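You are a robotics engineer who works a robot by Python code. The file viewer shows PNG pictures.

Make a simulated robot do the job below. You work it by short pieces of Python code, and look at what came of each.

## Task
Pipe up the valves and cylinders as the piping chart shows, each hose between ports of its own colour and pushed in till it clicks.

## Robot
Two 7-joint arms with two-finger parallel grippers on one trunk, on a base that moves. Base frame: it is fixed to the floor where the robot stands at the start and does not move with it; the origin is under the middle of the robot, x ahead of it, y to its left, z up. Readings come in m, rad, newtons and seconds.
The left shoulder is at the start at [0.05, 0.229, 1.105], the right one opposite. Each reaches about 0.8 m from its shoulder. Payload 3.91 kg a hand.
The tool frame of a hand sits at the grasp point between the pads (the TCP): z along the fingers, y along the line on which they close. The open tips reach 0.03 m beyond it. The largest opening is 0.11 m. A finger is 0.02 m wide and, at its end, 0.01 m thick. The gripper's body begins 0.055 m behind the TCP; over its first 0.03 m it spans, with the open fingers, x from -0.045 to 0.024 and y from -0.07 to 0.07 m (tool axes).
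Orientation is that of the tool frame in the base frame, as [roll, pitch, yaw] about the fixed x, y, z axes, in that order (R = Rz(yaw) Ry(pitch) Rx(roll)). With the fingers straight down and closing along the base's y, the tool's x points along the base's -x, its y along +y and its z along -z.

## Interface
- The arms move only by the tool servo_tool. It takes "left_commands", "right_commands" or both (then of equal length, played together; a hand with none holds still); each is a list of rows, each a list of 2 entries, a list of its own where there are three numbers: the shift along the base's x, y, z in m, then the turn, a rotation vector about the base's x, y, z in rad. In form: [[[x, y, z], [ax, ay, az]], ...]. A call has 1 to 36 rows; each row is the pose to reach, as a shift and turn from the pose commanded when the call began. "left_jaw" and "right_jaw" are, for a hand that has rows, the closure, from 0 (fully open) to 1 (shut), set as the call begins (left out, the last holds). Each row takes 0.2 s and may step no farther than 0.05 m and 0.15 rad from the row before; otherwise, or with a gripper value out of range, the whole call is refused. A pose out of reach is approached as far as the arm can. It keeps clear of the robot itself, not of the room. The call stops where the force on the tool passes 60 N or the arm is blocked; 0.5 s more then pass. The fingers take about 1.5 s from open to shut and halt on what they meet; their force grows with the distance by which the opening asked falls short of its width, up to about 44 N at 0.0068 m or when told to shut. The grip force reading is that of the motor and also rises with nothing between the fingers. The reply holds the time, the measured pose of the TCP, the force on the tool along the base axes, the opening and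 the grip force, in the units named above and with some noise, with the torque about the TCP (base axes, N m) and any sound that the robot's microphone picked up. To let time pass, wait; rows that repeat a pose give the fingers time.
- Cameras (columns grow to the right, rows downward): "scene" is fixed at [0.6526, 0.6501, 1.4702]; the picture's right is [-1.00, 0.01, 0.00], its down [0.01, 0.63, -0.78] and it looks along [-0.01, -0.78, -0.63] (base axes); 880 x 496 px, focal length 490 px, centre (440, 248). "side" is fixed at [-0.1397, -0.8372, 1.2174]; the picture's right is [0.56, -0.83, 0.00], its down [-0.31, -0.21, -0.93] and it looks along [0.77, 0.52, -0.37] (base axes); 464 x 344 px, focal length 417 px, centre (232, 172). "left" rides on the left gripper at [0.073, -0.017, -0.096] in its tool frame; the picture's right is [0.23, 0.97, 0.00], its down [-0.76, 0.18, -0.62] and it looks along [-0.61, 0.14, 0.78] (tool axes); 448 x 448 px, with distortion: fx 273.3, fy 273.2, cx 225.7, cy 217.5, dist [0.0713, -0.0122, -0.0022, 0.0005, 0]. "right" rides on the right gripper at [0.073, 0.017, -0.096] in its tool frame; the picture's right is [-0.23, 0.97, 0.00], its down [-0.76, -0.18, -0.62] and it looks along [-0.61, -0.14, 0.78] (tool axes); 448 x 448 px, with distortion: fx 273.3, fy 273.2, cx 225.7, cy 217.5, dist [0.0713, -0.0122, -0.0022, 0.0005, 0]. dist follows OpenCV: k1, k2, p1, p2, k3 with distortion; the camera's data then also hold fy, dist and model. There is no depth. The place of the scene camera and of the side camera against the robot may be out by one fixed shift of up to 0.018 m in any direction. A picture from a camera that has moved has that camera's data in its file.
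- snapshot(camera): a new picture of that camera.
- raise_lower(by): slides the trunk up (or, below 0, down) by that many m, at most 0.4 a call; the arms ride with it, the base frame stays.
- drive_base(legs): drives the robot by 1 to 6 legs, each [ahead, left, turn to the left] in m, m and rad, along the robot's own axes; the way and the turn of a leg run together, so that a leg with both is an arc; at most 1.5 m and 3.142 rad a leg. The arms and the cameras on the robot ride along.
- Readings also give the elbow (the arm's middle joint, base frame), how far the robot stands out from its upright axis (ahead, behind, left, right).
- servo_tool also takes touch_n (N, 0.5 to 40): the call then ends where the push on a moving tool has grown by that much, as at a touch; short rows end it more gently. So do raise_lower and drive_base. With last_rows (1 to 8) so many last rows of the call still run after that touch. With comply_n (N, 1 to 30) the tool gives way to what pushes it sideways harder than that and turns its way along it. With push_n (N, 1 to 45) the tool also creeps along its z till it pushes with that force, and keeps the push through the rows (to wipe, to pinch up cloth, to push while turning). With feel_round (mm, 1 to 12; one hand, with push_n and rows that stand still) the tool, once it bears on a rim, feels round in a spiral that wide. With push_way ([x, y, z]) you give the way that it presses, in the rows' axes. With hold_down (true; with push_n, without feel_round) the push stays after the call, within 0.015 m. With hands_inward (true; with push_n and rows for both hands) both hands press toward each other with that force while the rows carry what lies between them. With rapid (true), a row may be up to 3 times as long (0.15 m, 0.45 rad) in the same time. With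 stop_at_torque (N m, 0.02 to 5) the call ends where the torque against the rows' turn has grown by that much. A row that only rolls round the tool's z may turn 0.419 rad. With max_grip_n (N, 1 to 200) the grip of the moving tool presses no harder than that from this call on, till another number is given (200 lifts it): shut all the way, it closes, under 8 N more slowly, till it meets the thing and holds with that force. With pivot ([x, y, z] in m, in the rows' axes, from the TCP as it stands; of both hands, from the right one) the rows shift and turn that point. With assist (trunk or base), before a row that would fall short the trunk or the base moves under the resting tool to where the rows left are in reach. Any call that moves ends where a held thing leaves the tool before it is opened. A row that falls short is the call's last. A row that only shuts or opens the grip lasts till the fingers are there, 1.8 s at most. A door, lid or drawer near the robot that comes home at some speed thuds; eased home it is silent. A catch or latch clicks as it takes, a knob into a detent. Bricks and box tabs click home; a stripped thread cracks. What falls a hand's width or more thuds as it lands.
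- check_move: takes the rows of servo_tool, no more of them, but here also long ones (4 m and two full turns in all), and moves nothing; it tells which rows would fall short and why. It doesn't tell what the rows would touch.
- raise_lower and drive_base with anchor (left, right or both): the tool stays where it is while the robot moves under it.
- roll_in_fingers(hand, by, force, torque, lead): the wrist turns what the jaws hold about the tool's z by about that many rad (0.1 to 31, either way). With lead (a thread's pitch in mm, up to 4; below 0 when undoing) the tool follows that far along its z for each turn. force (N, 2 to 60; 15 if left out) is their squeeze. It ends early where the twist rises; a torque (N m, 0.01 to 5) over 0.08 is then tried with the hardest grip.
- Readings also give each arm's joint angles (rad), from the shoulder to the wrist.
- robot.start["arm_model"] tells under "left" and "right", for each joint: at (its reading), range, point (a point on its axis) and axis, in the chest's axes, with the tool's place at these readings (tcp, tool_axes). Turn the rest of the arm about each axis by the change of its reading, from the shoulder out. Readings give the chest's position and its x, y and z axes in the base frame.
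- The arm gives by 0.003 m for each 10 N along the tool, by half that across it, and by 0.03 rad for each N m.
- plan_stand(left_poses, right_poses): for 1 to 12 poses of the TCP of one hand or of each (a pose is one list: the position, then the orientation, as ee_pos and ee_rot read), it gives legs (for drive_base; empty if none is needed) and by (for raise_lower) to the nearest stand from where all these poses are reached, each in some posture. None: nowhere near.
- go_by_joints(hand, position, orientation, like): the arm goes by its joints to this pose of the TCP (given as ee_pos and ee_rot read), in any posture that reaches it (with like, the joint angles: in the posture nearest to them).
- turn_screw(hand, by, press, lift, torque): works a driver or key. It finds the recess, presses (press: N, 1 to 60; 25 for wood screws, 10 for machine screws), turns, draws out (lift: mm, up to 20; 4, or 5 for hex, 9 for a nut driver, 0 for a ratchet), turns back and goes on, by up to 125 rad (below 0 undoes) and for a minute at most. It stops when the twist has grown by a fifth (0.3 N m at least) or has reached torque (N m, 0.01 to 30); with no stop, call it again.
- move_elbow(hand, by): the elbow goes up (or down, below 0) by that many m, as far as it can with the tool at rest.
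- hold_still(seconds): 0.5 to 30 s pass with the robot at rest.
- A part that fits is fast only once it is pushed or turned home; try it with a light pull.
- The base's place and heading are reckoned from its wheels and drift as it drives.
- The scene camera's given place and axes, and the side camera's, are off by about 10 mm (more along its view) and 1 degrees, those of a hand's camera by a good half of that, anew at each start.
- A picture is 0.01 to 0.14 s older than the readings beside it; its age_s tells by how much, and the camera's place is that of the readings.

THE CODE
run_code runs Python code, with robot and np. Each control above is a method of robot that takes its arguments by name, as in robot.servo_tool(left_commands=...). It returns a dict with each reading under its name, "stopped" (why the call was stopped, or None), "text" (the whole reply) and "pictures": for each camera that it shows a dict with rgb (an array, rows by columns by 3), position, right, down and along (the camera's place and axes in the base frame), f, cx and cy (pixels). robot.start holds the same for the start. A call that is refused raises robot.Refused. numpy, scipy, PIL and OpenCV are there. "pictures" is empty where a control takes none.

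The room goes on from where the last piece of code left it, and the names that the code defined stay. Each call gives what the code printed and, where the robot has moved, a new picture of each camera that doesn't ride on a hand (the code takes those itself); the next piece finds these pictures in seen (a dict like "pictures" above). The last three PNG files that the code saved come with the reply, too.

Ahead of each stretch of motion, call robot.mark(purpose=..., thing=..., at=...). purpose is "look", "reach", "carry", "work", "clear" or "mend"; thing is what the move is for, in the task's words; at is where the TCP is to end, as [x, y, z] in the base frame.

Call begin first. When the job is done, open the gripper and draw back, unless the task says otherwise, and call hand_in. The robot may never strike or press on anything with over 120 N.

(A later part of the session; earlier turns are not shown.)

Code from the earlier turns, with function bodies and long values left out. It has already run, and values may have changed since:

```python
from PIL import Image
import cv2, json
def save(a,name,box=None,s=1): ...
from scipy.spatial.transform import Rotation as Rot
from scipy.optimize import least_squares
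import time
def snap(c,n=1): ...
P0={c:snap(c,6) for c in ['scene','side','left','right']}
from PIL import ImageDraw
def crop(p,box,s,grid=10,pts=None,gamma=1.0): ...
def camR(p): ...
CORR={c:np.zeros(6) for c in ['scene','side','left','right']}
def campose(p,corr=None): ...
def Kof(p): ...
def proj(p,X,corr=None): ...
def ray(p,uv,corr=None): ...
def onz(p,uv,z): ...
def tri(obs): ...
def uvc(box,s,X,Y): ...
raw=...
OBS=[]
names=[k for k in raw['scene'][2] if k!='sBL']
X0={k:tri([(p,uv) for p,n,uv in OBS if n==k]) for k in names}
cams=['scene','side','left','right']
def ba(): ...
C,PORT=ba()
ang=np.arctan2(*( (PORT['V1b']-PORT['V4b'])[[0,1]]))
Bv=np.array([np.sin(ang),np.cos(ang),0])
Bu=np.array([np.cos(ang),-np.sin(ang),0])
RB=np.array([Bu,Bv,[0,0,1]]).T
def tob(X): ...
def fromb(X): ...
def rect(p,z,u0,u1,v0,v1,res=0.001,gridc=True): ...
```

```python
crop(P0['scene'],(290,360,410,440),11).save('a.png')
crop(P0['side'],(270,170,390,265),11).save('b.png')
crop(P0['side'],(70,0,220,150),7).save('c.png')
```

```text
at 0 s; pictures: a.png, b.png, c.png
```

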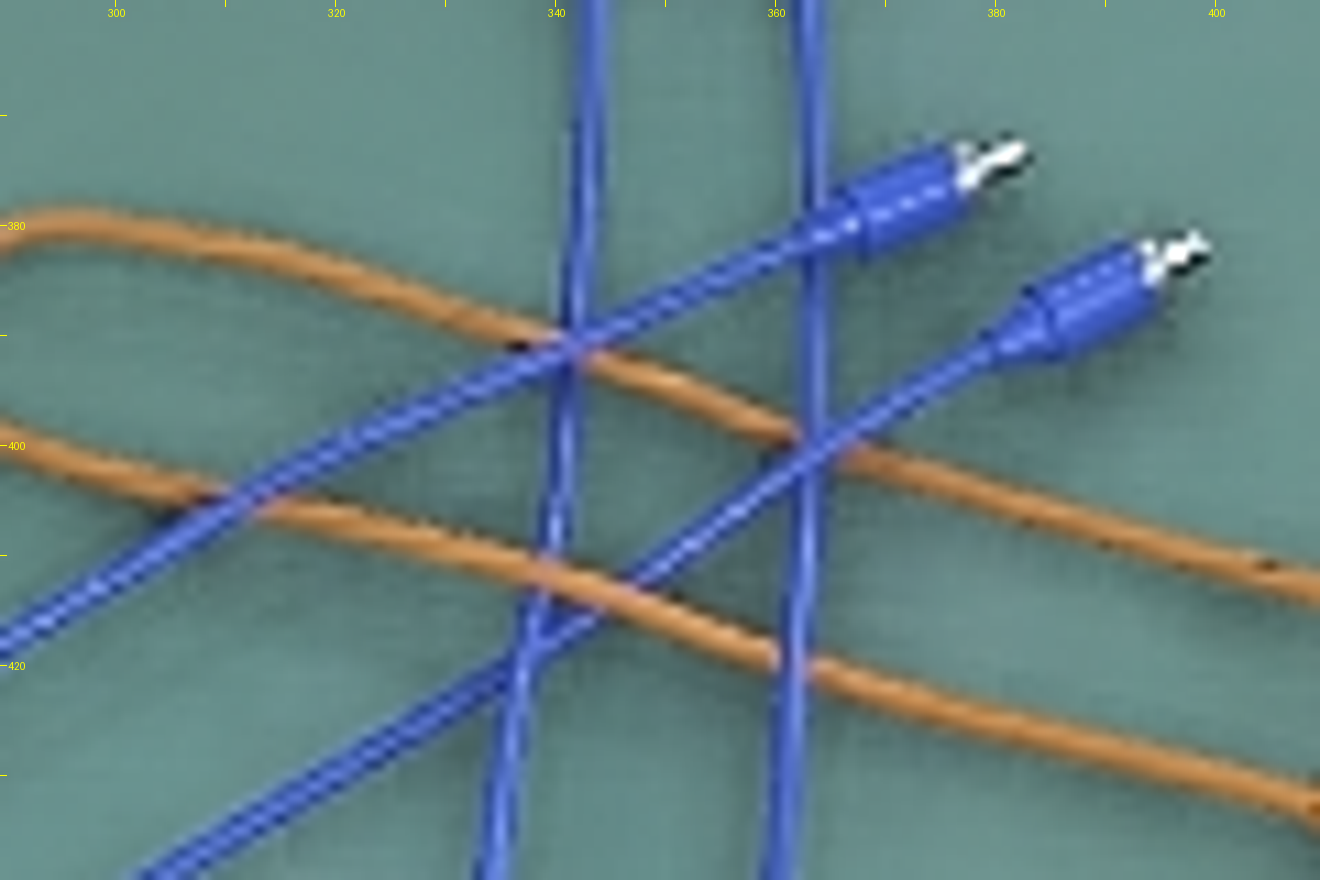

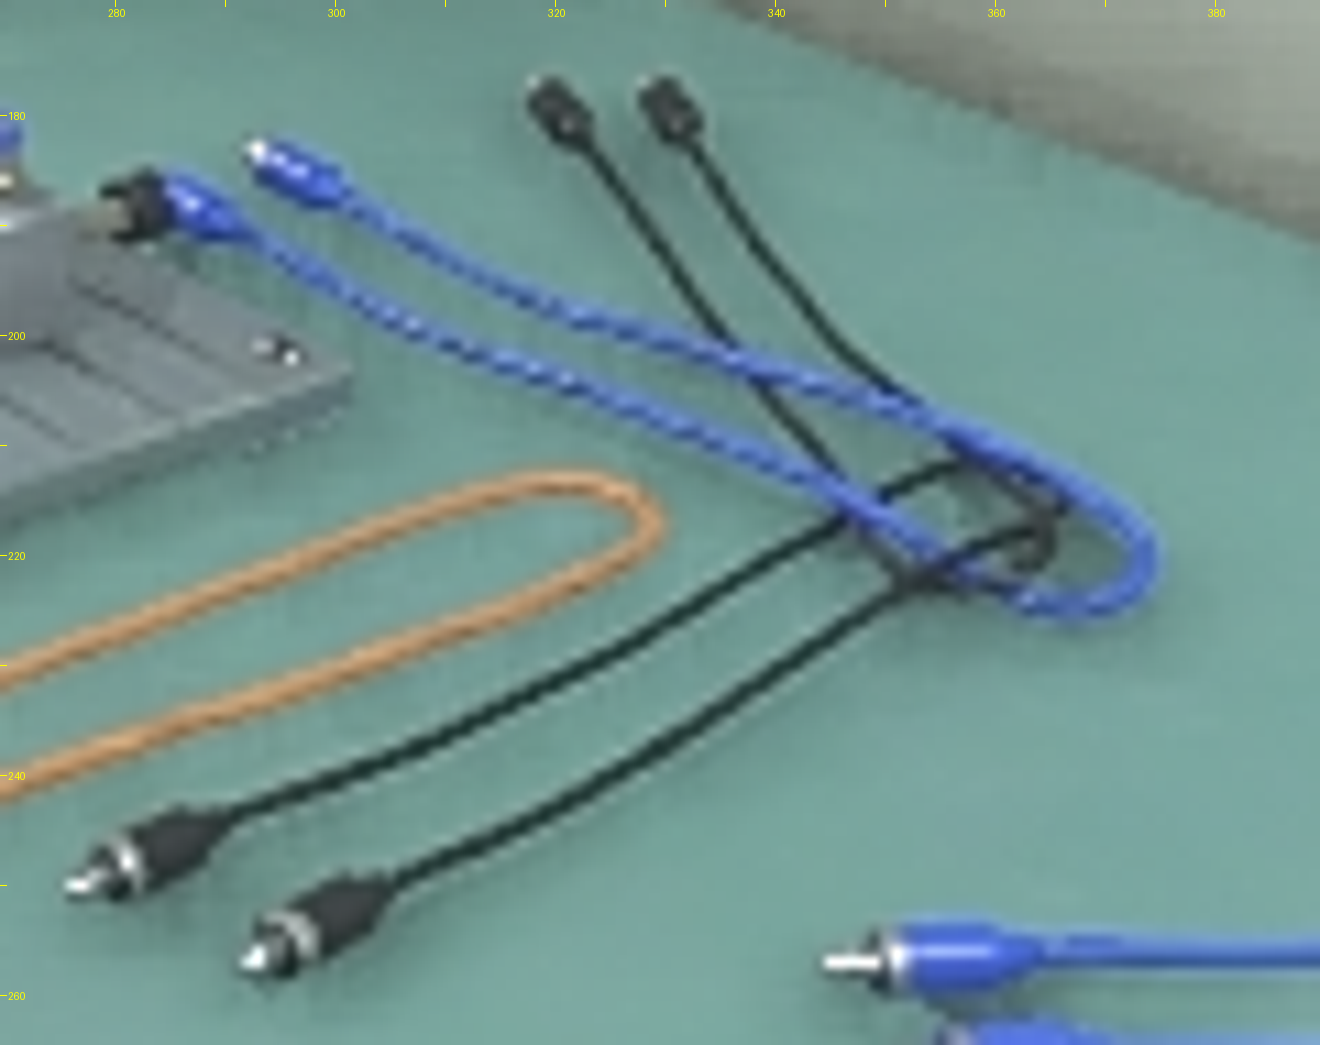

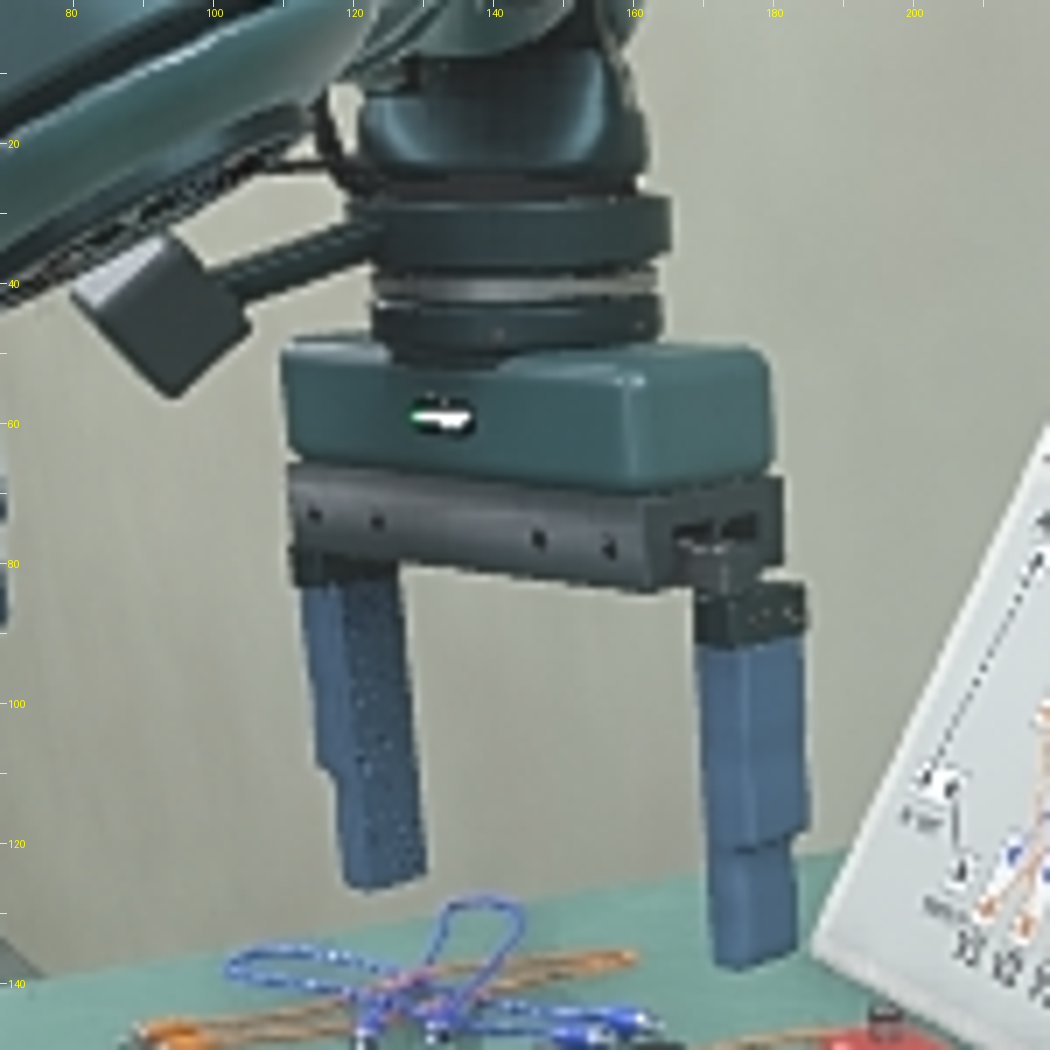

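```python
AM=robot.start['arm_model']
def rodr(a,t):
    K=np.array([[0,-a[2],a[1]],[a[2],0,-a[0]],[-a[1],a[0],0]]); return np.eye(3)+np.sin(t)*K+(1-np.cos(t))*K@K
ARM={}
for h in AM:
    m=AM[h]; ax=np.array(m['axis']); ax/=np.linalg.norm(ax,axis=1)[:,None]
    ARM[h]=dict(at=np.array(m['at']),lo=np.array(m['range'])[:,0],hi=np.array(m['range'])[:,1],pt=np.array(m['point']),ax=ax,tcp=np.array(m['tcp']),R=np.array(m['tool_axes']).T)
def fk(h,q):
    m=ARM[h]; R=np.eye(3); t=np.zeros(3); P=[];A=[]
    for i in range(7):
        P.append(R@m['pt'][i]+t); A.append(R@m['ax'][i])
        Ri=rodr(m['ax'][i],q[i]-m['at'][i]); t=R@(m['pt'][i]-Ri@m['pt'][i])+t; R=R@Ri
    return R@m['tcp']+t,R@m['R'],np.array(P),np.array(A)
def rv(R):
    c=np.clip((np.trace(R)-1)/2,-1,1); a=np.arccos(c); w=np.array([R[2,1]-R[1,2],R[0,2]-R[2,0],R[1,0]-R[0,1]])
    if a<1e-6: return w/2
    if a>3.1: return Rot.from_matrix(R).as_rotvec()
    return w*a/(2*np.sin(a))
def ik(h,p,R,q0,it=60,mg=0.05,cen=0.05):
    m=ARM[h]; q=np.array(q0,float); lo=m['lo']+mg; hi=m['hi']-mg
    for k in range(it):
        pp,RR,P,A=fk(h,q); e=np.r_[p-pp,0.3*rv(R@RR.T)]
        if np.linalg.norm(e)<2e-4 and k>8: break
        J=np.vstack([np.cross(A,pp-P).T,0.3*A.T])
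        free=np.ones(7)
        for _ in range(2):
            Jf=J*free; Ji=Jf.T@np.linalg.inv(Jf@Jf.T+1e-4*np.eye(6))
            g=-cen*(((q-(lo+hi)/2)/((hi-lo)/2))**5)*free*(k<it-15)
            dq=Ji@e+(np.eye(7)-Ji@Jf)@g
            bad=((q+dq>hi)|(q+dq<lo))&(free>0)&((q>=hi-1e-9)|(q<=lo+1e-9))
            if not bad.any(): break
            free[bad]=0
        n=np.abs(dq).max()
        if n>0.3: dq*=0.3/n
        q=np.clip(q+dq,lo,hi)
    pp,RR,P,A=fk(h,q); e=np.r_[p-pp,0.3*rv(R@RR.T)]
    return q,np.linalg.norm(e),P
Z=np.array([0,0,1.])
def pickR(dv,th,camup=True):
    # dv: horizontal plug direction; th: tilt from vertical
    z=np.sin(th)*dv-np.cos(th)*Z; x=np.cos(th)*dv+np.sin(th)*Z
    if not camup: x=-x
    return np.array([x,np.cross(z,x),z]).T
def insR(f,al,camup=True):
    # f: horizontal direction in which the fingers point
    z=np.sin(al)*f-np.cos(al)*Z; x=-np.cos(al)*f-np.sin(al)*Z
    if not camup: x=-x
    return np.array([x,np.cross(z,x),z]).T
def hd(a): return fromb([np.cos(np.radians(a)),np.sin(np.radians(a)),0])
def tochest(st,p,R):
    # st: u,v,heading(deg, board frame),chest z
    c=fromb([st[0],st[1],st[3]]); Rc=RB@rodr(Z,np.radians(st[2]))
    return Rc.T@(p-c),Rc.T@R
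rng=np.random.default_rng(0)
SEED={h:[ARM[h]['at']]+[ARM[h]['lo']+(ARM[h]['hi']-ARM[h]['lo'])*rng.uniform(.2,.8,7) for i in range(5)] for h in ARM}
def solve(h,st,p,R):
    pc,Rc=tochest(st,p,R); best=None
    m=ARM[h]
    W=pc-0.19*Rc[:,2]
    if np.linalg.norm(W-m['pt'][1])>0.62: return None
    for s in SEED[h]:
        q,e,P=ik(h,pc,Rc,s)
        if e<1e-3:
            mg=np.minimum(q-m['lo'],m['hi']-q).min()
            if best is None or mg>best[0]: best=(mg,q,P[3])
            if mg>0.3: break
    return best
for h in ARM:
    m=ARM[h]; print(h,np.linalg.norm(m['pt'][3]-m['pt'][1]),np.linalg.norm(m['pt'][5]-m['pt'][3]))
    print([round(np.linalg.norm(fk(h,np.r_[m['at'][:3],a,m['at'][4:]])[2][5]-m['pt'][1]),3) for a in (0.04,.3,.5,.8,1,1.5,2,2.5)])
PL=dict(O1=(0.56,0.323,180),O2=(0.53,0.487,180),B1=(0.70,0.39,-63),B2=(0.627,0.44,-124),O3=(0.572,-0.265,180),K1=(0.645,-0.33,180),K2=(0.95,-0.128,56),B3=(0.847,-0.11,90),B4=(0.72,-0.43,151),O4=(0.522,-0.454,151))
t0=time.time()
for st in [(0.16,0.05,0,1.105),(0.16,0.05,0,1.25),(0.2,0.05,0,1.2)]:
  for th in (40,50):
    out=[]
    for k,(u,v,a) in PL.items():
        s=k+':'
        for h in ARM:
            R=pickR(hd(a),np.radians(th)); b=solve(h,st,fromb([u,v,0.787])-0.023*R[:,2],R)
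            if b: s+=' %s%.2f'%(h[0],b[0])
        out.append(s)
    print(st,th,out)
print(time.time()-t0)
```

```text
left 0.31061938123690863 0.3006557666169069
[np.float64(0.611), np.float64(0.609), np.float64(0.601), np.float64(0.577), np.float64(0.555), np.float64(0.474), np.float64(0.363), np.float64(0.231)]
right 0.3105834509435427 0.30067307827605716
[np.float64(0.611), np.float64(0.609), np.float64(0.601), np.float64(0.577), np.float64(0.554), np.float64(0.474), np.float64(0.363), np.float64(0.23)]
(0.16, 0.05, 0, 1.105) 40 ['O1: l0.19', 'O2: l0.24', 'B1: l1.05', 'B2: l0.22', 'O3: r0.33', 'K1: r0.05', 'K2:', 'B3:', 'B4:', 'O4: r0.12']
(0.16, 0.05, 0, 1.105) 50 ['O1: l0.07', 'O2: l0.33', 'B1: l1.07', 'B2:', 'O3: r0.16', 'K1:', 'K2:', 'B3:', 'B4:', 'O4: r0.05']
(0.16, 0.05, 0, 1.25) 40 ['O1: l0.21', 'O2: l0.33', 'B1: l0.82', 'B2:', 'O3: r0.40', 'K1:', 'K2:', 'B3:', 'B4:', 'O4:']
(0.16, 0.05, 0, 1.25) 50 ['O1: l0.20', 'O2:', 'B1: l0.66', 'B2:', 'O3:', 'K1:', 'K2:', 'B3:', 'B4:', 'O4:']
(0.2, 0.05, 0, 1.2) 40 ['O1: l0.31', 'O2: l0.28', 'B1: l1.21', 'B2: l0.39', 'O3: r0.46', 'K1: r0.24', 'K2:', 'B3:', 'B4:', 'O4: r0.34']
(0.2, 0.05, 0, 1.2) 50 ['O1: l0.16', 'O2: l0.35', 'B1: l1.12', 'B2:', 'O3: r0.29', 'K1:', 'K2:', 'B3:', 'B4:', 'O4: r0.06']
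6.297422885894775
at 0 s; pictures: none, as the robot has not moved
```

```python
for h in ARM:
    p,R,P,A=fk(h,np.zeros(7)); print(h,p,'\n',R,'\n',np.hstack([P,A]))
r=robot.check_move(right_commands=[[[0.1,0,-0.1],[0,0,0]],[[0.5,0,-0.2],[0,0,0]]]); print(r['text']); print(r.keys())
# finger model overlay
def toolpose(rd,h): return np.array(rd[h+'_ee_pos']),Rot.from_euler('xyz',rd[h+'_ee_rot']).as_matrix()
ims=[]
for h in ('left','right'):
    p,R=toolpose(P0[h]['read'],h)
    pts=[p+R@np.array([x,y,z]) for x in(-.01,.01) for y in(-.055,.055,-.065,.065) for z in(0.03,0)]
    uv=proj(P0[h],np.array(pts))
    ims.append(crop(P0[h],(40,110,420,300),3.6,pts=uv))
    print(h,R.T@(P0[h]['position']-p))
im=Image.new('RGB',(ims[0].width,ims[0].height*2)); im.paste(ims[0],(0,0)); im.paste(ims[1],(0,ims[0].height)); im.save('a.png')
```

```text
left [ 0.0499  0.2289 -0.8   ] 
 [[-1.      0.0002  0.0001]
 [ 0.0002  1.     -0.0002]
 [-0.0001 -0.0002 -1.    ]] 
 [[ 0.05    0.1646  0.      0.     -1.      0.    ]
 [ 0.05    0.229   0.      1.      0.     -0.0001]
 [ 0.05    0.229  -0.093   0.0001  0.0001  1.    ]
 [ 0.07    0.229  -0.31   -0.     -1.      0.0001]
 [ 0.05    0.229  -0.406  -0.      0.0001  1.    ]
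 [ 0.0499  0.2289 -0.61   -0.0001 -1.      0.0002]
 [ 0.0499  0.2289 -0.665  -0.0001  0.0002  1.    ]]
right [ 0.0499 -0.229  -0.7999] 
 [[-1.     -0.0001  0.0001]
 [-0.0001  1.      0.0001]
 [-0.0001  0.0001 -1.    ]] 
 [[ 0.05   -0.1646  0.      0.     -1.      0.    ]
 [ 0.05   -0.229   0.     -1.      0.      0.0001]
 [ 0.05   -0.229  -0.093  -0.      0.0001 -1.    ]
 [ 0.07   -0.229  -0.3099 -0.     -1.     -0.0001]
 [ 0.0499 -0.229  -0.406   0.      0.0001 -1.    ]
 [ 0.0499 -0.229  -0.6099  0.     -1.     -0.0002]
 [ 0.0499 -0.229  -0.6649  0.0001  0.0001 -1.    ]]
right hand would fall short: row 2 (row 2: joint 1, 2 at its end (1 is at the shoulder); short by 0.258 m and 0.0 rad; no clear posture reaches the last pose from here; it does with the base 0.3 m ahead and 0.0 to the left; with assist the robot looks for a place from which the rows are in reach)
dict_keys(['stopped', 'text', 'right hand would fall short', 'pictures'])
Traceback (most recent call last):
  File "code8", line 9, in <module>
    p,R=toolpose(P0[h]['read'],h)
        ~~~~~~~~^^^^^^^^^^^^^^^^^
  File "code8", line 6, in toolpose
    def toolpose(rd,h): return np.array(rd[h+'_ee_pos']),Rot.from_euler('xyz',rd[h+'_ee_rot']).as_matrix()
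                                        ~~^^^^^^^^^^^^^
KeyError: 'left_ee_pos'
at 0 s; pictures: scene, side
```

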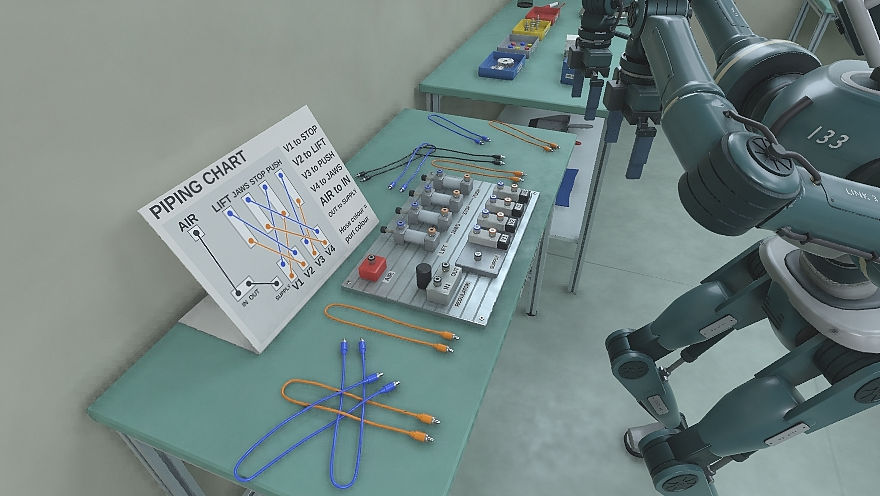

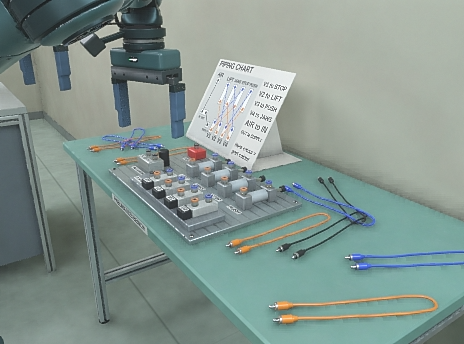

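```python
MOUNT={}
chest0=np.array([0.0002,0.0001,1.1045])
for h in ('left','right'):
    p=ARM[h]['tcp']+chest0; R=ARM[h]['R']
    ps=[robot.snapshot(camera=h)['pictures'][h] for i in range(5)]
    print([q['position'] for q in ps])
    MOUNT[h]=(R.T@camR(P0[h]),R.T@(P0[h]['position']-p)); print(MOUNT[h])
def toolof(p):
    Rm,tm=MOUNT[p['cam']]; R=camR(p)@Rm.T; return np.array(p['position'])-R@tm,R
ims=[]
for h in ('left','right'):
    p,R=toolof(P0[h])
    pts=[p+R@np.array([x,y,z]) for x in(-.01,.01) for y in(-.055,.055,-.065,.065) for z in(0.03,0)]
    uv=proj(P0[h],np.array(pts),np.zeros(6))
    ims.append(crop(P0[h],(40,110,420,300),3.6,pts=uv))
im=Image.new('RGB',(ims[0].width,ims[0].height*2)); im.paste(ims[0],(0,0)); im.paste(ims[1],(0,ims[0].height)); im.save('a.png')
def Ry_(t): 
    c,s=np.cos(t),np.sin(t); o=np.zeros_like(c); return np.stack([np.stack([c,o,s],-1),np.stack([o,o+1,o],-1),np.stack([-s,o,c],-1)],-2)
PSI=np.radians(np.arange(-180,180,5.))
def aik(h,p,R,psi=PSI):
    """all solutions over the elbow swivel; returns q (n,7), elbow (n,3), margin"""
    sg=1 if h=='left' else -1
    S=np.array([0.05,0.229*sg,0]); W=p-0.19*R[:,2]; D=W-S; d=np.linalg.norm(D)
    l1=np.hypot(.31,.02); l2=np.hypot(.30,.02); a1=np.arctan2(.02,.31); a2=np.arctan2(.02,.30)
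    c=(d*d-l1*l1-l2*l2)/(2*l1*l2)
    if abs(c)>1: return None
    q4=np.arccos(c)+a1+a2
    w0=np.array([.02,0,-.31])+Ry_(np.array(-q4))@np.array([-.02,0,-.30])
    n=D/d; e1=-Z+n[2]*n; e1/=np.linalg.norm(e1); e2=np.cross(n,e1)
    n0=w0/np.linalg.norm(w0); E0=np.array([.02,0,-.31]); f0=E0-(E0@n0)*n0; f0/=np.linalg.norm(f0)
    F0=np.array([n0,f0,np.cross(n0,f0)]).T
    f=np.cos(psi)[:,None]*e1+np.sin(psi)[:,None]*e2
    F=np.stack([np.tile(n,(len(psi),1)),f,np.cross(n,f)],-1)
    R3=F@F0.T
    # R3=Ry(-q1)Rx(sg q2)Rz(sg q3)
    q2=sg*np.arcsin(np.clip(-R3[:,1,2],-1,1)); q1=-np.arctan2(R3[:,0,2],R3[:,2,2]); q3=sg*np.arctan2(R3[:,1,0],R3[:,1,1])
    wrap=lambda a,c=0:(a-c+np.pi)%(2*np.pi)-np.pi+c
    Rw=np.swapaxes(R3@Ry_(np.array(-q4)),1,2)@R@np.diag([-1,1,-1.])
    # Rw=Rz(sg q5)Ry(-q6)Rz(sg q7)
    b=np.arccos(np.clip(Rw[:,2,2],-1,1)); a=np.arctan2(Rw[:,1,2],Rw[:,0,2]); g=np.arctan2(Rw[:,2,1],-Rw[:,2,0])
    Q=[]
    for s1 in(0,1):
        A=(q1,q2,q3) if not s1 else (q1+np.pi,np.pi-q2,q3+np.pi)
        for s2 in(0,1):
            B=(sg*a,-b,sg*g) if not s2 else (sg*(a+np.pi),b,sg*(g+np.pi))
            Q.append(np.stack([wrap(A[0],.9),wrap(A[1],1.08),wrap(A[2]),np.full(len(psi),q4),wrap(B[0]),B[1],wrap(B[2])],1))
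    Q=np.vstack(Q); E=np.tile(S+R3@E0,(4,1)); m=ARM[h]
    mg=np.minimum(Q-m['lo'],m['hi']-Q); mg[:,3]=np.minimum(m['hi'][3]-q4,q4-0.35)
    return Q,E,mg.min(1)
for h in ARM:
    Q,E,mg=aik(h,ARM[h]['tcp'],ARM[h]['R']); i=np.argmin(np.abs(Q-ARM[h]['at']).sum(1)); print(Q[i],ARM[h]['at'],E[i],fk(h,Q[np.argmax(mg)])[0]-ARM[h]['tcp'])
```

```text
[array([ 0.2777, -0.0642,  1.1894]), array([ 0.2777, -0.0642,  1.1894]), array([ 0.2777, -0.0642,  1.1894]), array([ 0.2777, -0.0642,  1.1894]), array([ 0.2777, -0.0642,  1.1894])]
(array([[ 0.2265, -0.7611, -0.6077],
       [ 0.974 ,  0.1765,  0.1419],
       [-0.0008, -0.6241,  0.7813]]), array([ 0.0718, -0.0173, -0.0957]))
[array([ 0.2619, -0.3274,  1.1496]), array([ 0.2619, -0.3274,  1.1496]), array([ 0.2619, -0.3274,  1.1496]), array([ 0.2619, -0.3274,  1.1496]), array([ 0.2619, -0.3274,  1.1496])]
(array([[-0.227 , -0.7621, -0.6064],
       [ 0.9739, -0.1776, -0.1414],
       [ 0.    , -0.6226,  0.7825]]), array([ 0.0721,  0.0182, -0.0978]))
[ 1.8552  0.1001 -1.2927  1.6432 -1.2549  1.8437 -1.5147] [ 1.8432  0.0965 -1.2795  1.643  -1.2654  1.8558 -1.5106] [0.3464 0.2408 0.0924] [-0.0001  0.     -0.0001]
[-0.0903  1.9986  0.3521  2.1084 -1.0796  1.5548 -2.5119] [-0.1026  1.9851  0.3719  2.1084 -1.0877  1.5678 -2.5051] [ 0.0809 -0.5082  0.1326] [ 0.0001 -0.0001  0.    ]
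at 0 s; pictures: a.png
```

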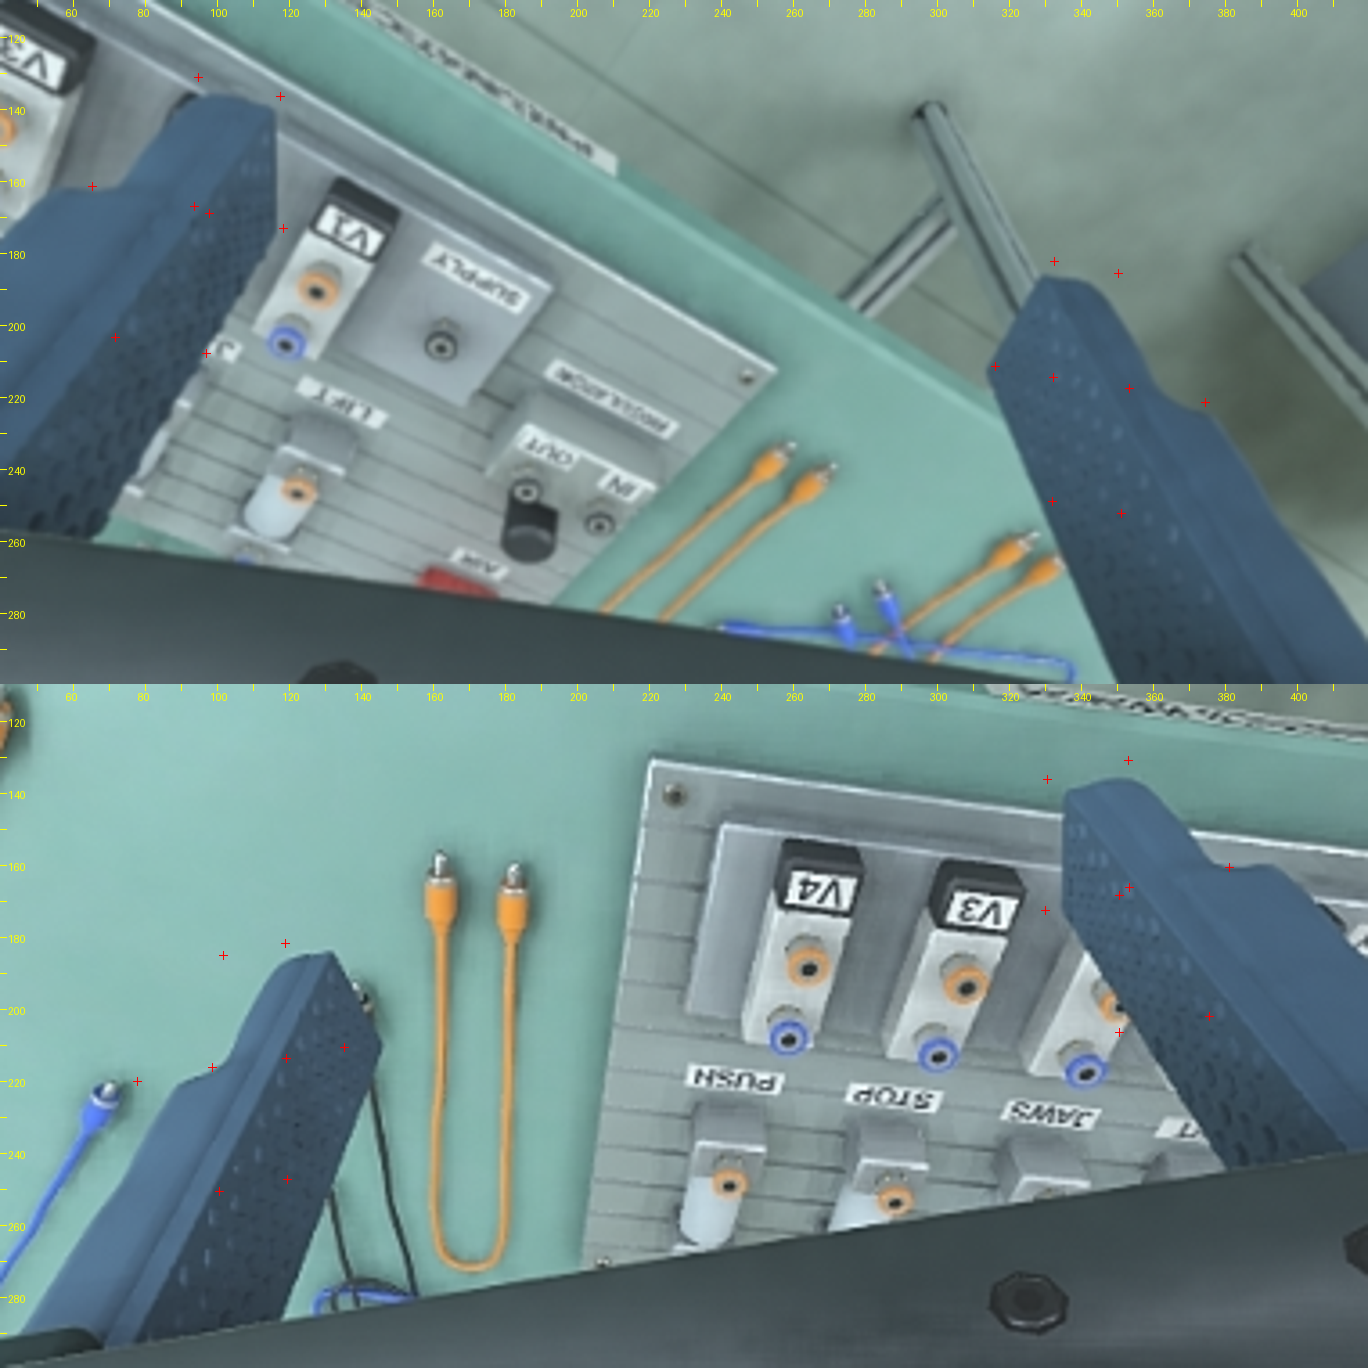

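```python
def score(h,st,p,R):
    pc,Rc=tochest(st,p,R); s=aik(h,pc,Rc)
    if s is None: return -1,None
    Q,E,mg=s; sg=1 if h=='left' else -1
    ok=((E[:,1]*sg>0.2)|(E[:,0]>0.24))&(E[:,2]+st[3]>0.92)
    mg=np.where(ok,mg,-1); i=np.argmax(mg); return mg[i],Q[i]
def pickpose(u,v,a,th):
    R=pickR(hd(a),np.radians(th)); return fromb([u,v,0.787])-0.023*R[:,2],R
def inspose(k,a,al,dz=0.03):
    R=insR(hd(a),np.radians(al)); return PORT[k]+dz*Z-0.023*R[:,2],R
import itertools
def search(h,keys,ports,th,us,vs,hs,zs,extra=[]):
    res=[]
    PP=[pickpose(*PL[k],th) for k in keys]+[pickpose(*e,th) for e in extra]
    for st in itertools.product(us,vs,hs,zs):
        sc=[]
        for pp in PP:
            sc.append(score(h,st,*pp)[0])
            if sc[-1]<0.05: break
        else:
            for k in ports:
                sc.append(max(score(h,st,*inspose(k,a,90-th))[0] for a in ((0,30,60) if h=='right' else (0,-30,-60))))
            res.append((min(sc),st,np.round(sc,2)))
    res.sort(key=lambda r:-r[0]); return res
t0=time.time()
for th in (45,50):
    res=search('right',['K2','B3','K1','O3','B4','O4'],['AIR','IN','SUPPLY','V4o','V3b','JAWSb','PUSHo'],th,[0.16,0.2],np.arange(-0.35,0.11,0.05),[0,10,20,30,40,50],[1.05,1.1,1.15,1.2])
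    print(th,len(res))
    for r in res[:10]: print(round(r[0],2),np.round(r[1],2),r[2])
print(time.time()-t0)
```

```text
45 147
0.3 [ 0.2  -0.3  50.    1.15] [0.83 0.95 0.64 0.69 0.55 0.44 0.45 0.51 0.79 0.3  0.35 0.74 0.31]
0.27 [ 0.2 -0.3 50.   1.2] [0.68 0.81 0.67 0.82 0.59 0.42 0.3  0.47 0.77 0.27 0.36 0.83 0.34]
0.26 [ 0.2  -0.25 40.    1.2 ] [0.56 0.71 0.61 0.73 0.54 0.51 0.32 0.39 0.7  0.26 0.34 0.84 0.36]
0.24 [ 0.2  -0.25 40.    1.15] [0.73 0.86 0.57 0.69 0.53 0.53 0.47 0.42 0.71 0.24 0.36 0.77 0.33]
0.24 [ 0.2 -0.2 30.   1.2] [0.38 0.55 0.53 0.65 0.46 0.53 0.33 0.32 0.65 0.24 0.32 0.87 0.38]
0.24 [ 0.16 -0.3  50.    1.1 ] [0.71 0.84 0.46 0.62 0.53 0.46 0.34 0.57 0.77 0.24 0.36 0.8  0.34]
0.23 [ 0.2 -0.3 50.   1.1] [0.95 1.06 0.54 0.59 0.6  0.33 0.55 0.54 0.72 0.23 0.36 0.71 0.29]
0.22 [ 0.16 -0.25 40.    1.15] [0.43 0.6  0.48 0.64 0.44 0.61 0.22 0.45 0.77 0.26 0.35 0.89 0.41]
0.21 [ 0.16 -0.3  50.    1.15] [0.58 0.72 0.55 0.72 0.53 0.56 0.21 0.54 0.84 0.28 0.33 0.86 0.37]
0.21 [ 0.16 -0.25 50.    1.2 ] [0.49 0.64 0.62 0.75 0.47 0.31 0.51 0.68 0.74 0.21 0.3  0.8  0.36]
50 127
0.28 [ 0.2  -0.3  50.    1.15] [0.86 0.93 0.56 0.74 0.54 0.51 0.34 0.48 0.78 0.28 0.37 0.78 0.35]
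0.23 [ 0.2  -0.25 40.    1.15] [0.75 0.84 0.49 0.64 0.46 0.54 0.37 0.39 0.69 0.23 0.38 0.8  0.34]
0.22 [ 0.16 -0.25 50.    1.2 ] [0.51 0.61 0.53 0.68 0.35 0.26 0.42 0.66 0.76 0.22 0.36 0.83 0.37]
0.22 [ 0.2 -0.3 50.   1.1] [0.97 1.05 0.47 0.66 0.55 0.4  0.44 0.5  0.77 0.22 0.39 0.73 0.3 ]
0.22 [ 0.2 -0.2 30.   1.2] [0.4  0.52 0.48 0.62 0.29 0.63 0.22 0.29 0.62 0.27 0.39 0.91 0.43]
0.21 [ 0.2  -0.25 50.    1.2 ] [0.77 0.85 0.6  0.77 0.47 0.26 0.61 0.62 0.72 0.21 0.32 0.73 0.3 ]
0.2 [ 0.16 -0.3  50.    1.05] [0.84 0.93 0.34 0.52 0.44 0.44 0.25 0.55 0.78 0.2  0.39 0.83 0.34]
0.2 [ 0.2  -0.25 40.    1.2 ] [0.58 0.68 0.56 0.71 0.43 0.44 0.2  0.35 0.68 0.29 0.36 0.88 0.41]
0.19 [ 0.16 -0.25 40.    1.1 ] [0.62 0.72 0.36 0.55 0.31 0.63 0.19 0.43 0.77 0.19 0.42 0.88 0.37]
0.19 [ 0.2  -0.3  50.    1.05] [1.04 1.03 0.41 0.57 0.53 0.31 0.48 0.51 0.73 0.19 0.42 0.7  0.27]
15.380468606948853
at 0 s; pictures: none, as the robot has not moved
```

```python
LOG=[]
def show(r,h=None):
    LOG.append({k:v for k,v in r.items() if k!='pictures'})
    global LAST; LAST=r
    if h is None: print(r['text']); return
    print('t',r['clock'],'stop:',r['stopped'],'| b',tob(r[h+'_ee_pos']),'F',r[h+'_contact_force'],'w',r[h+'_width'],r[h+'_gripper_force'],'q',r[h+'_joint angles'])
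    known=('stopped','text','clock','pictures','trunk travel left (down, up)','robot x, y, heading','stands out','chest position','chest axes')
    for k,v in r.items():
        if k in known: continue
        if any(k==hh+s for hh in('left','right') for s in('_ee_pos','_ee_rot','_contact_force','_ft_torque','_width','_gripper_force','_joint angles','_elbow')): continue
        print('   ',k,':',v)
tgt=fromb([0.2,-0.24,0]); th=np.radians(38)-ang
d=rodr(Z,-th/2)@tgt/np.sinc(th/2/np.pi)
print(tgt,th,d)
robot.mark(purpose='reach',thing='orange hose beside the board',at=list(fromb([0.6,-0.25,0.86])))
r=robot.drive_base(legs=[[float(d[0]),float(d[1]),float(th)]]); show(r)
r=robot.raise_lower(by=0.06); show(r)
P1={c:snap(c,4) for c in ['left','right']}
im=Image.new('RGB',(1400,700))
for i,h in enumerate(('left','right')):
    im.paste(crop(P1[h],(0,0,448,448),700/448,grid=20,pts=proj(P1[h],np.array([PORT[k] for k in names]))),(700*i,0))
im.save('a.png')
```

```text
[ 0.0981 -0.2966  0.    ] 0.28774415934351383 [ 0.0547 -0.3087  0.    ]
clock: 3.3
left_ee_pos: [0.4439, -0.2408, 1.0937]
left_ee_rot: [3.141, 0.0, -2.852]
left_contact_force: [-0.4, 0.8, -0.6]
left_ft_torque: [-0.01, -0.01, -0.01]
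left_width: 0.1101
left_gripper_force: 0.1
left_joint angles: [1.843, 0.096, -1.279, 1.642, -1.265, 1.855, -1.511]
left_elbow: [0.3598, 0.0349, 1.1947]
right_ee_pos: [0.515, -0.5317, 1.0519]
right_ee_rot: [-3.141, 0.0, -2.851]
right_contact_force: [-0.3, 1.1, -0.3]
right_ft_torque: [-0.05, 0.03, 0.01]
right_width: 0.11
right_gripper_force: 0.0
right_joint angles: [-0.103, 1.984, 0.372, 2.108, -1.087, 1.567, -2.505]
right_elbow: [0.3228, -0.7613, 1.2308]
trunk travel left (down, up): [-0.325, 0.178]
robot x, y, heading: [0.0972, -0.2951, 0.285]
stands out: [0.412, 0.295, 0.295, 0.583]
chest position: [0.0961, -0.2965, 1.104]
chest axes: [[0.9583, 0.2857, -0.0002], [-0.2857, 0.9583, -0.0003], [0.0001, 0.0004, 1.0]]
clock: 4.6
left_ee_pos: [0.4451, -0.2418, 1.1535]
left_ee_rot: [3.141, 0.0, -2.852]
left_contact_force: [-0.8, 0.5, -0.5]
left_ft_torque: [-0.02, -0.02, 0.01]
left_width: 0.1101
left_gripper_force: 0.0
left_joint angles: [1.847, 0.098, -1.281, 1.641, -1.262, 1.855, -1.513]
left_elbow: [0.3591, 0.0337, 1.2524]
right_ee_pos: [0.5149, -0.5329, 1.1114]
right_ee_rot: [-3.141, 0.0, -2.851]
right_contact_force: [-0.9, -0.3, -0.1]
right_ft_torque: [0.0, -0.01, 0.01]
right_width: 0.11
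right_gripper_force: 0.0
right_joint angles: [-0.099, 1.988, 0.37, 2.107, -1.084, 1.567, -2.506]
right_elbow: [0.3198, -0.7614, 1.2931]
trunk travel left (down, up): [-0.385, 0.118]
robot x, y, heading: [0.0973, -0.2953, 0.285]
stands out: [0.412, 0.295, 0.295, 0.583]
chest position: [0.0961, -0.2959, 1.163]
chest axes: [[0.9583, 0.2857, -0.0001], [-0.2857, 0.9583, 0.0001], [0.0002, -0.0001, 1.0]]
at 5 s; pictures: scene, side, a.png
```

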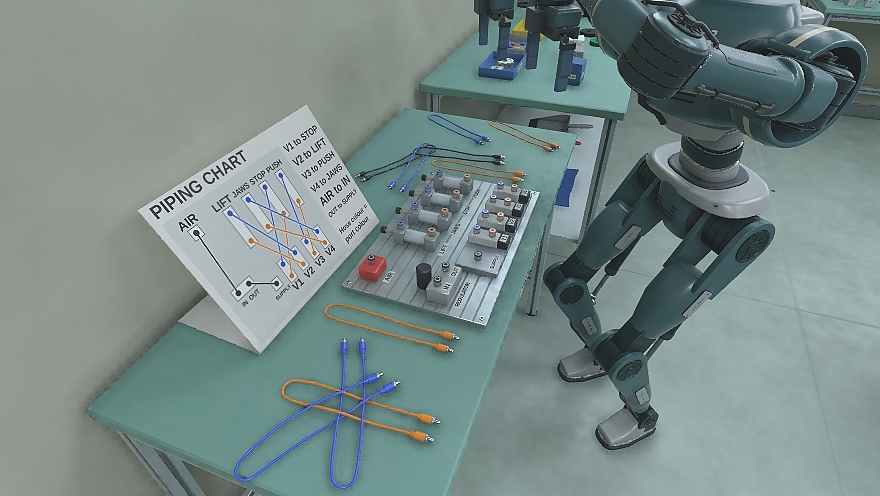

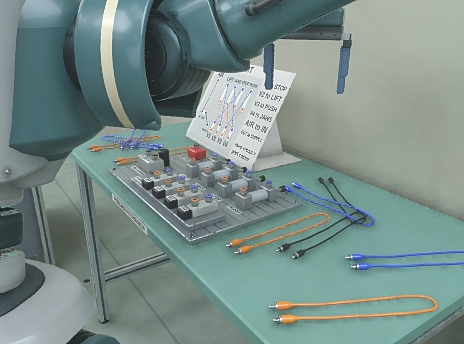

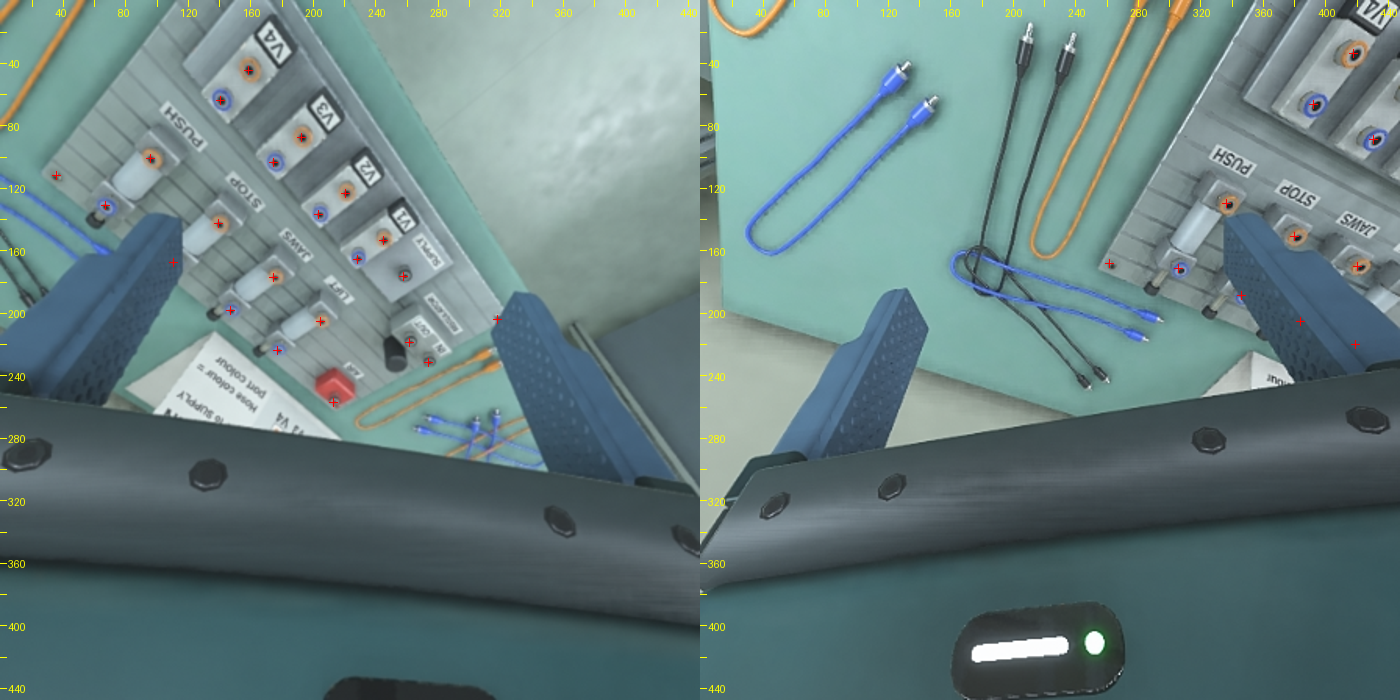

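```python
from scipy import ndimage as ndi
def patch(p,X,half=0.014,res=0.0002,ex=None,ey=None):
    ex=Bu if ex is None else ex; ey=Bv if ey is None else ey
    s=np.arange(-half,half+1e-9,res); A,B=np.meshgrid(s,s,indexing='ij')
    W=X+A.reshape(-1,1)*ex+B.reshape(-1,1)*ey
    uv=proj(p,W).astype(np.float32).reshape(A.shape+(2,))
    return cv2.remap(p['rgb'].astype(np.float32),uv[...,0],uv[...,1],cv2.INTER_CUBIC),s
def findport(p,X,rng_=0.004):
    res=0.0002; im,s=patch(p,X,0.0056+rng_,res); g=im.max(2)
    t=np.arange(-28,29)*res; rr=np.hypot(*np.meshgrid(t,t))
    T=np.clip((rr-0.0022)/0.0016,0,1).astype(np.float32); M=(rr<=0.0056).astype(np.float32)
    c=cv2.matchTemplate(g,T,cv2.TM_CCOEFF_NORMED,mask=M); c=np.nan_to_num(c)
    i,j=np.unravel_index(np.argmax(c),c.shape); n=(c.shape[0]-1)/2
    Y=X+(i-n)*res*Bu+(j-n)*res*Bv
    return proj(p,Y)[0],c[i,j],Y
def detect(p,keys,rng_=0.004,thr=0.7,PP=None):
    PP=PORT if PP is None else PP
    out={}
    for k in keys:
        uv=proj(p,PP[k])[0]; R,t=campose(p)
        if (PP[k]-t)@R[:,2]<0.03 or min(uv)<8 or max(uv)>440: continue
        uv2,c,Y=findport(p,PP[k],rng_)
        if c>thr: out[k]=(uv2,c,tob(Y-PP[k]))
    return out
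ports=[k for k in names if k[0]!='s']
D1={h:detect(P1[h],ports) for h in P1}
for h in D1:
    for k,v in D1[h].items(): print(h,k,v[0],round(v[1],2),v[2]*1000)
im=Image.new('RGB',(1400,1000))
im.paste(crop(P1['left'],(40,20,300,280),3.8,pts=[v[0] for v in D1['left'].values()]),(0,0))
im.paste(crop(P1['right'],(290,10,448,200),2.6,pts=[v[0] for v in D1['right'].values()]),(990,0))
im.save('a.png')
AV={h:(P0[h]['rgb']+P1[h]['rgb'])/2 for h in P1}
im=Image.new('RGB',(1280,1280))
im.paste(crop(P1['left'],(80,125,160,205),8,gamma=.7),(0,0));im.paste(crop(P0['left'],(290,170,370,250),8,gamma=.7),(640,0))
im.paste(crop(P1['right'],(90,170,170,250),8,gamma=.7),(0,640));im.paste(crop(P0['right'],(310,125,390,205),8,gamma=.7),(640,640))
im.save('b.png')
im=Image.new('RGB',(1344,800))
im.paste(crop(AV['left'],(0,250,448,380),3,gamma=.6),(0,0));im.paste(crop(AV['right'],(0,230,448,360),3,gamma=.6),(0,400)); im.save('c.png')
```

```text
left PUSHb [ 67.5101 132.3359] 0.97 [1.6 1.4 0. ]
left PUSHo [ 96.3862 101.7951] 0.96 [0.6 1.  0. ]
left STOPo [140.2773 143.6085] 0.96 [-0.   1.8  0. ]
left JAWSb [147.6646 198.8035] 0.95 [0.4 1.8 0. ]
left JAWSo [175.8941 177.4457] 0.96 [-0.8  2.2  0. ]
left LIFTb [178.063  224.0749] 0.93 [-0.8  2.   0. ]
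left LIFTo [205.5549 205.7308] 0.95 [-1.   1.6  0. ]
left V4b [141.3236  64.0832] 0.98 [-0.2  0.8  0. ]
left V4o [159.1522  44.548 ] 0.97 [-0.6  0.4  0. ]
left V3b [175.8241 103.9626] 0.98 [-0.8  1.2  0. ]
left V3o [193.3428  87.7959] 0.96 [-1.  1.  0.]
left V2b [204.4807 137.1639] 0.97 [-1.   1.4  0. ]
left V2o [221.5252 123.4434] 0.97 [-1.2  0.6  0. ]
left V1b [229.0565 165.3736] 0.96 [-1.   0.8  0. ]
left V1o [245.7056 153.4347] 0.96 [-1.4  0.6  0. ]
left SUPPLY [258.9491 176.4455] 0.86 [-1.6  1.   0. ]
left OUT [262.4255 218.635 ] 0.88 [-1.4  0.8  0. ]
left IN [274.5974 231.645 ] 0.92 [-2.  1.  0.]
left AIR [213.6125 257.0637] 0.85 [-1.2  1.6  0. ]
right PUSHb [307.3326 172.8574] 0.95 [0.8 4.  0. ]
right PUSHo [338.5305 131.1145] 0.97 [0.4 3.8 0. ]
right STOPo [382.1562 151.9895] 0.97 [0. 4. 0.]
right JAWSo [422.5819 170.8696] 0.93 [-0.6  4.   0. ]
right V4b [394.0353  67.5493] 0.98 [0.2 2.8 0. ]
right V4o [419.1231  34.6965] 0.97 [-0.   2.4  0. ]
right V3b [432.5311  89.7242] 0.97 [-0.2  3.   0. ]
at 5 s; pictures: a.png, b.png, c.png
```

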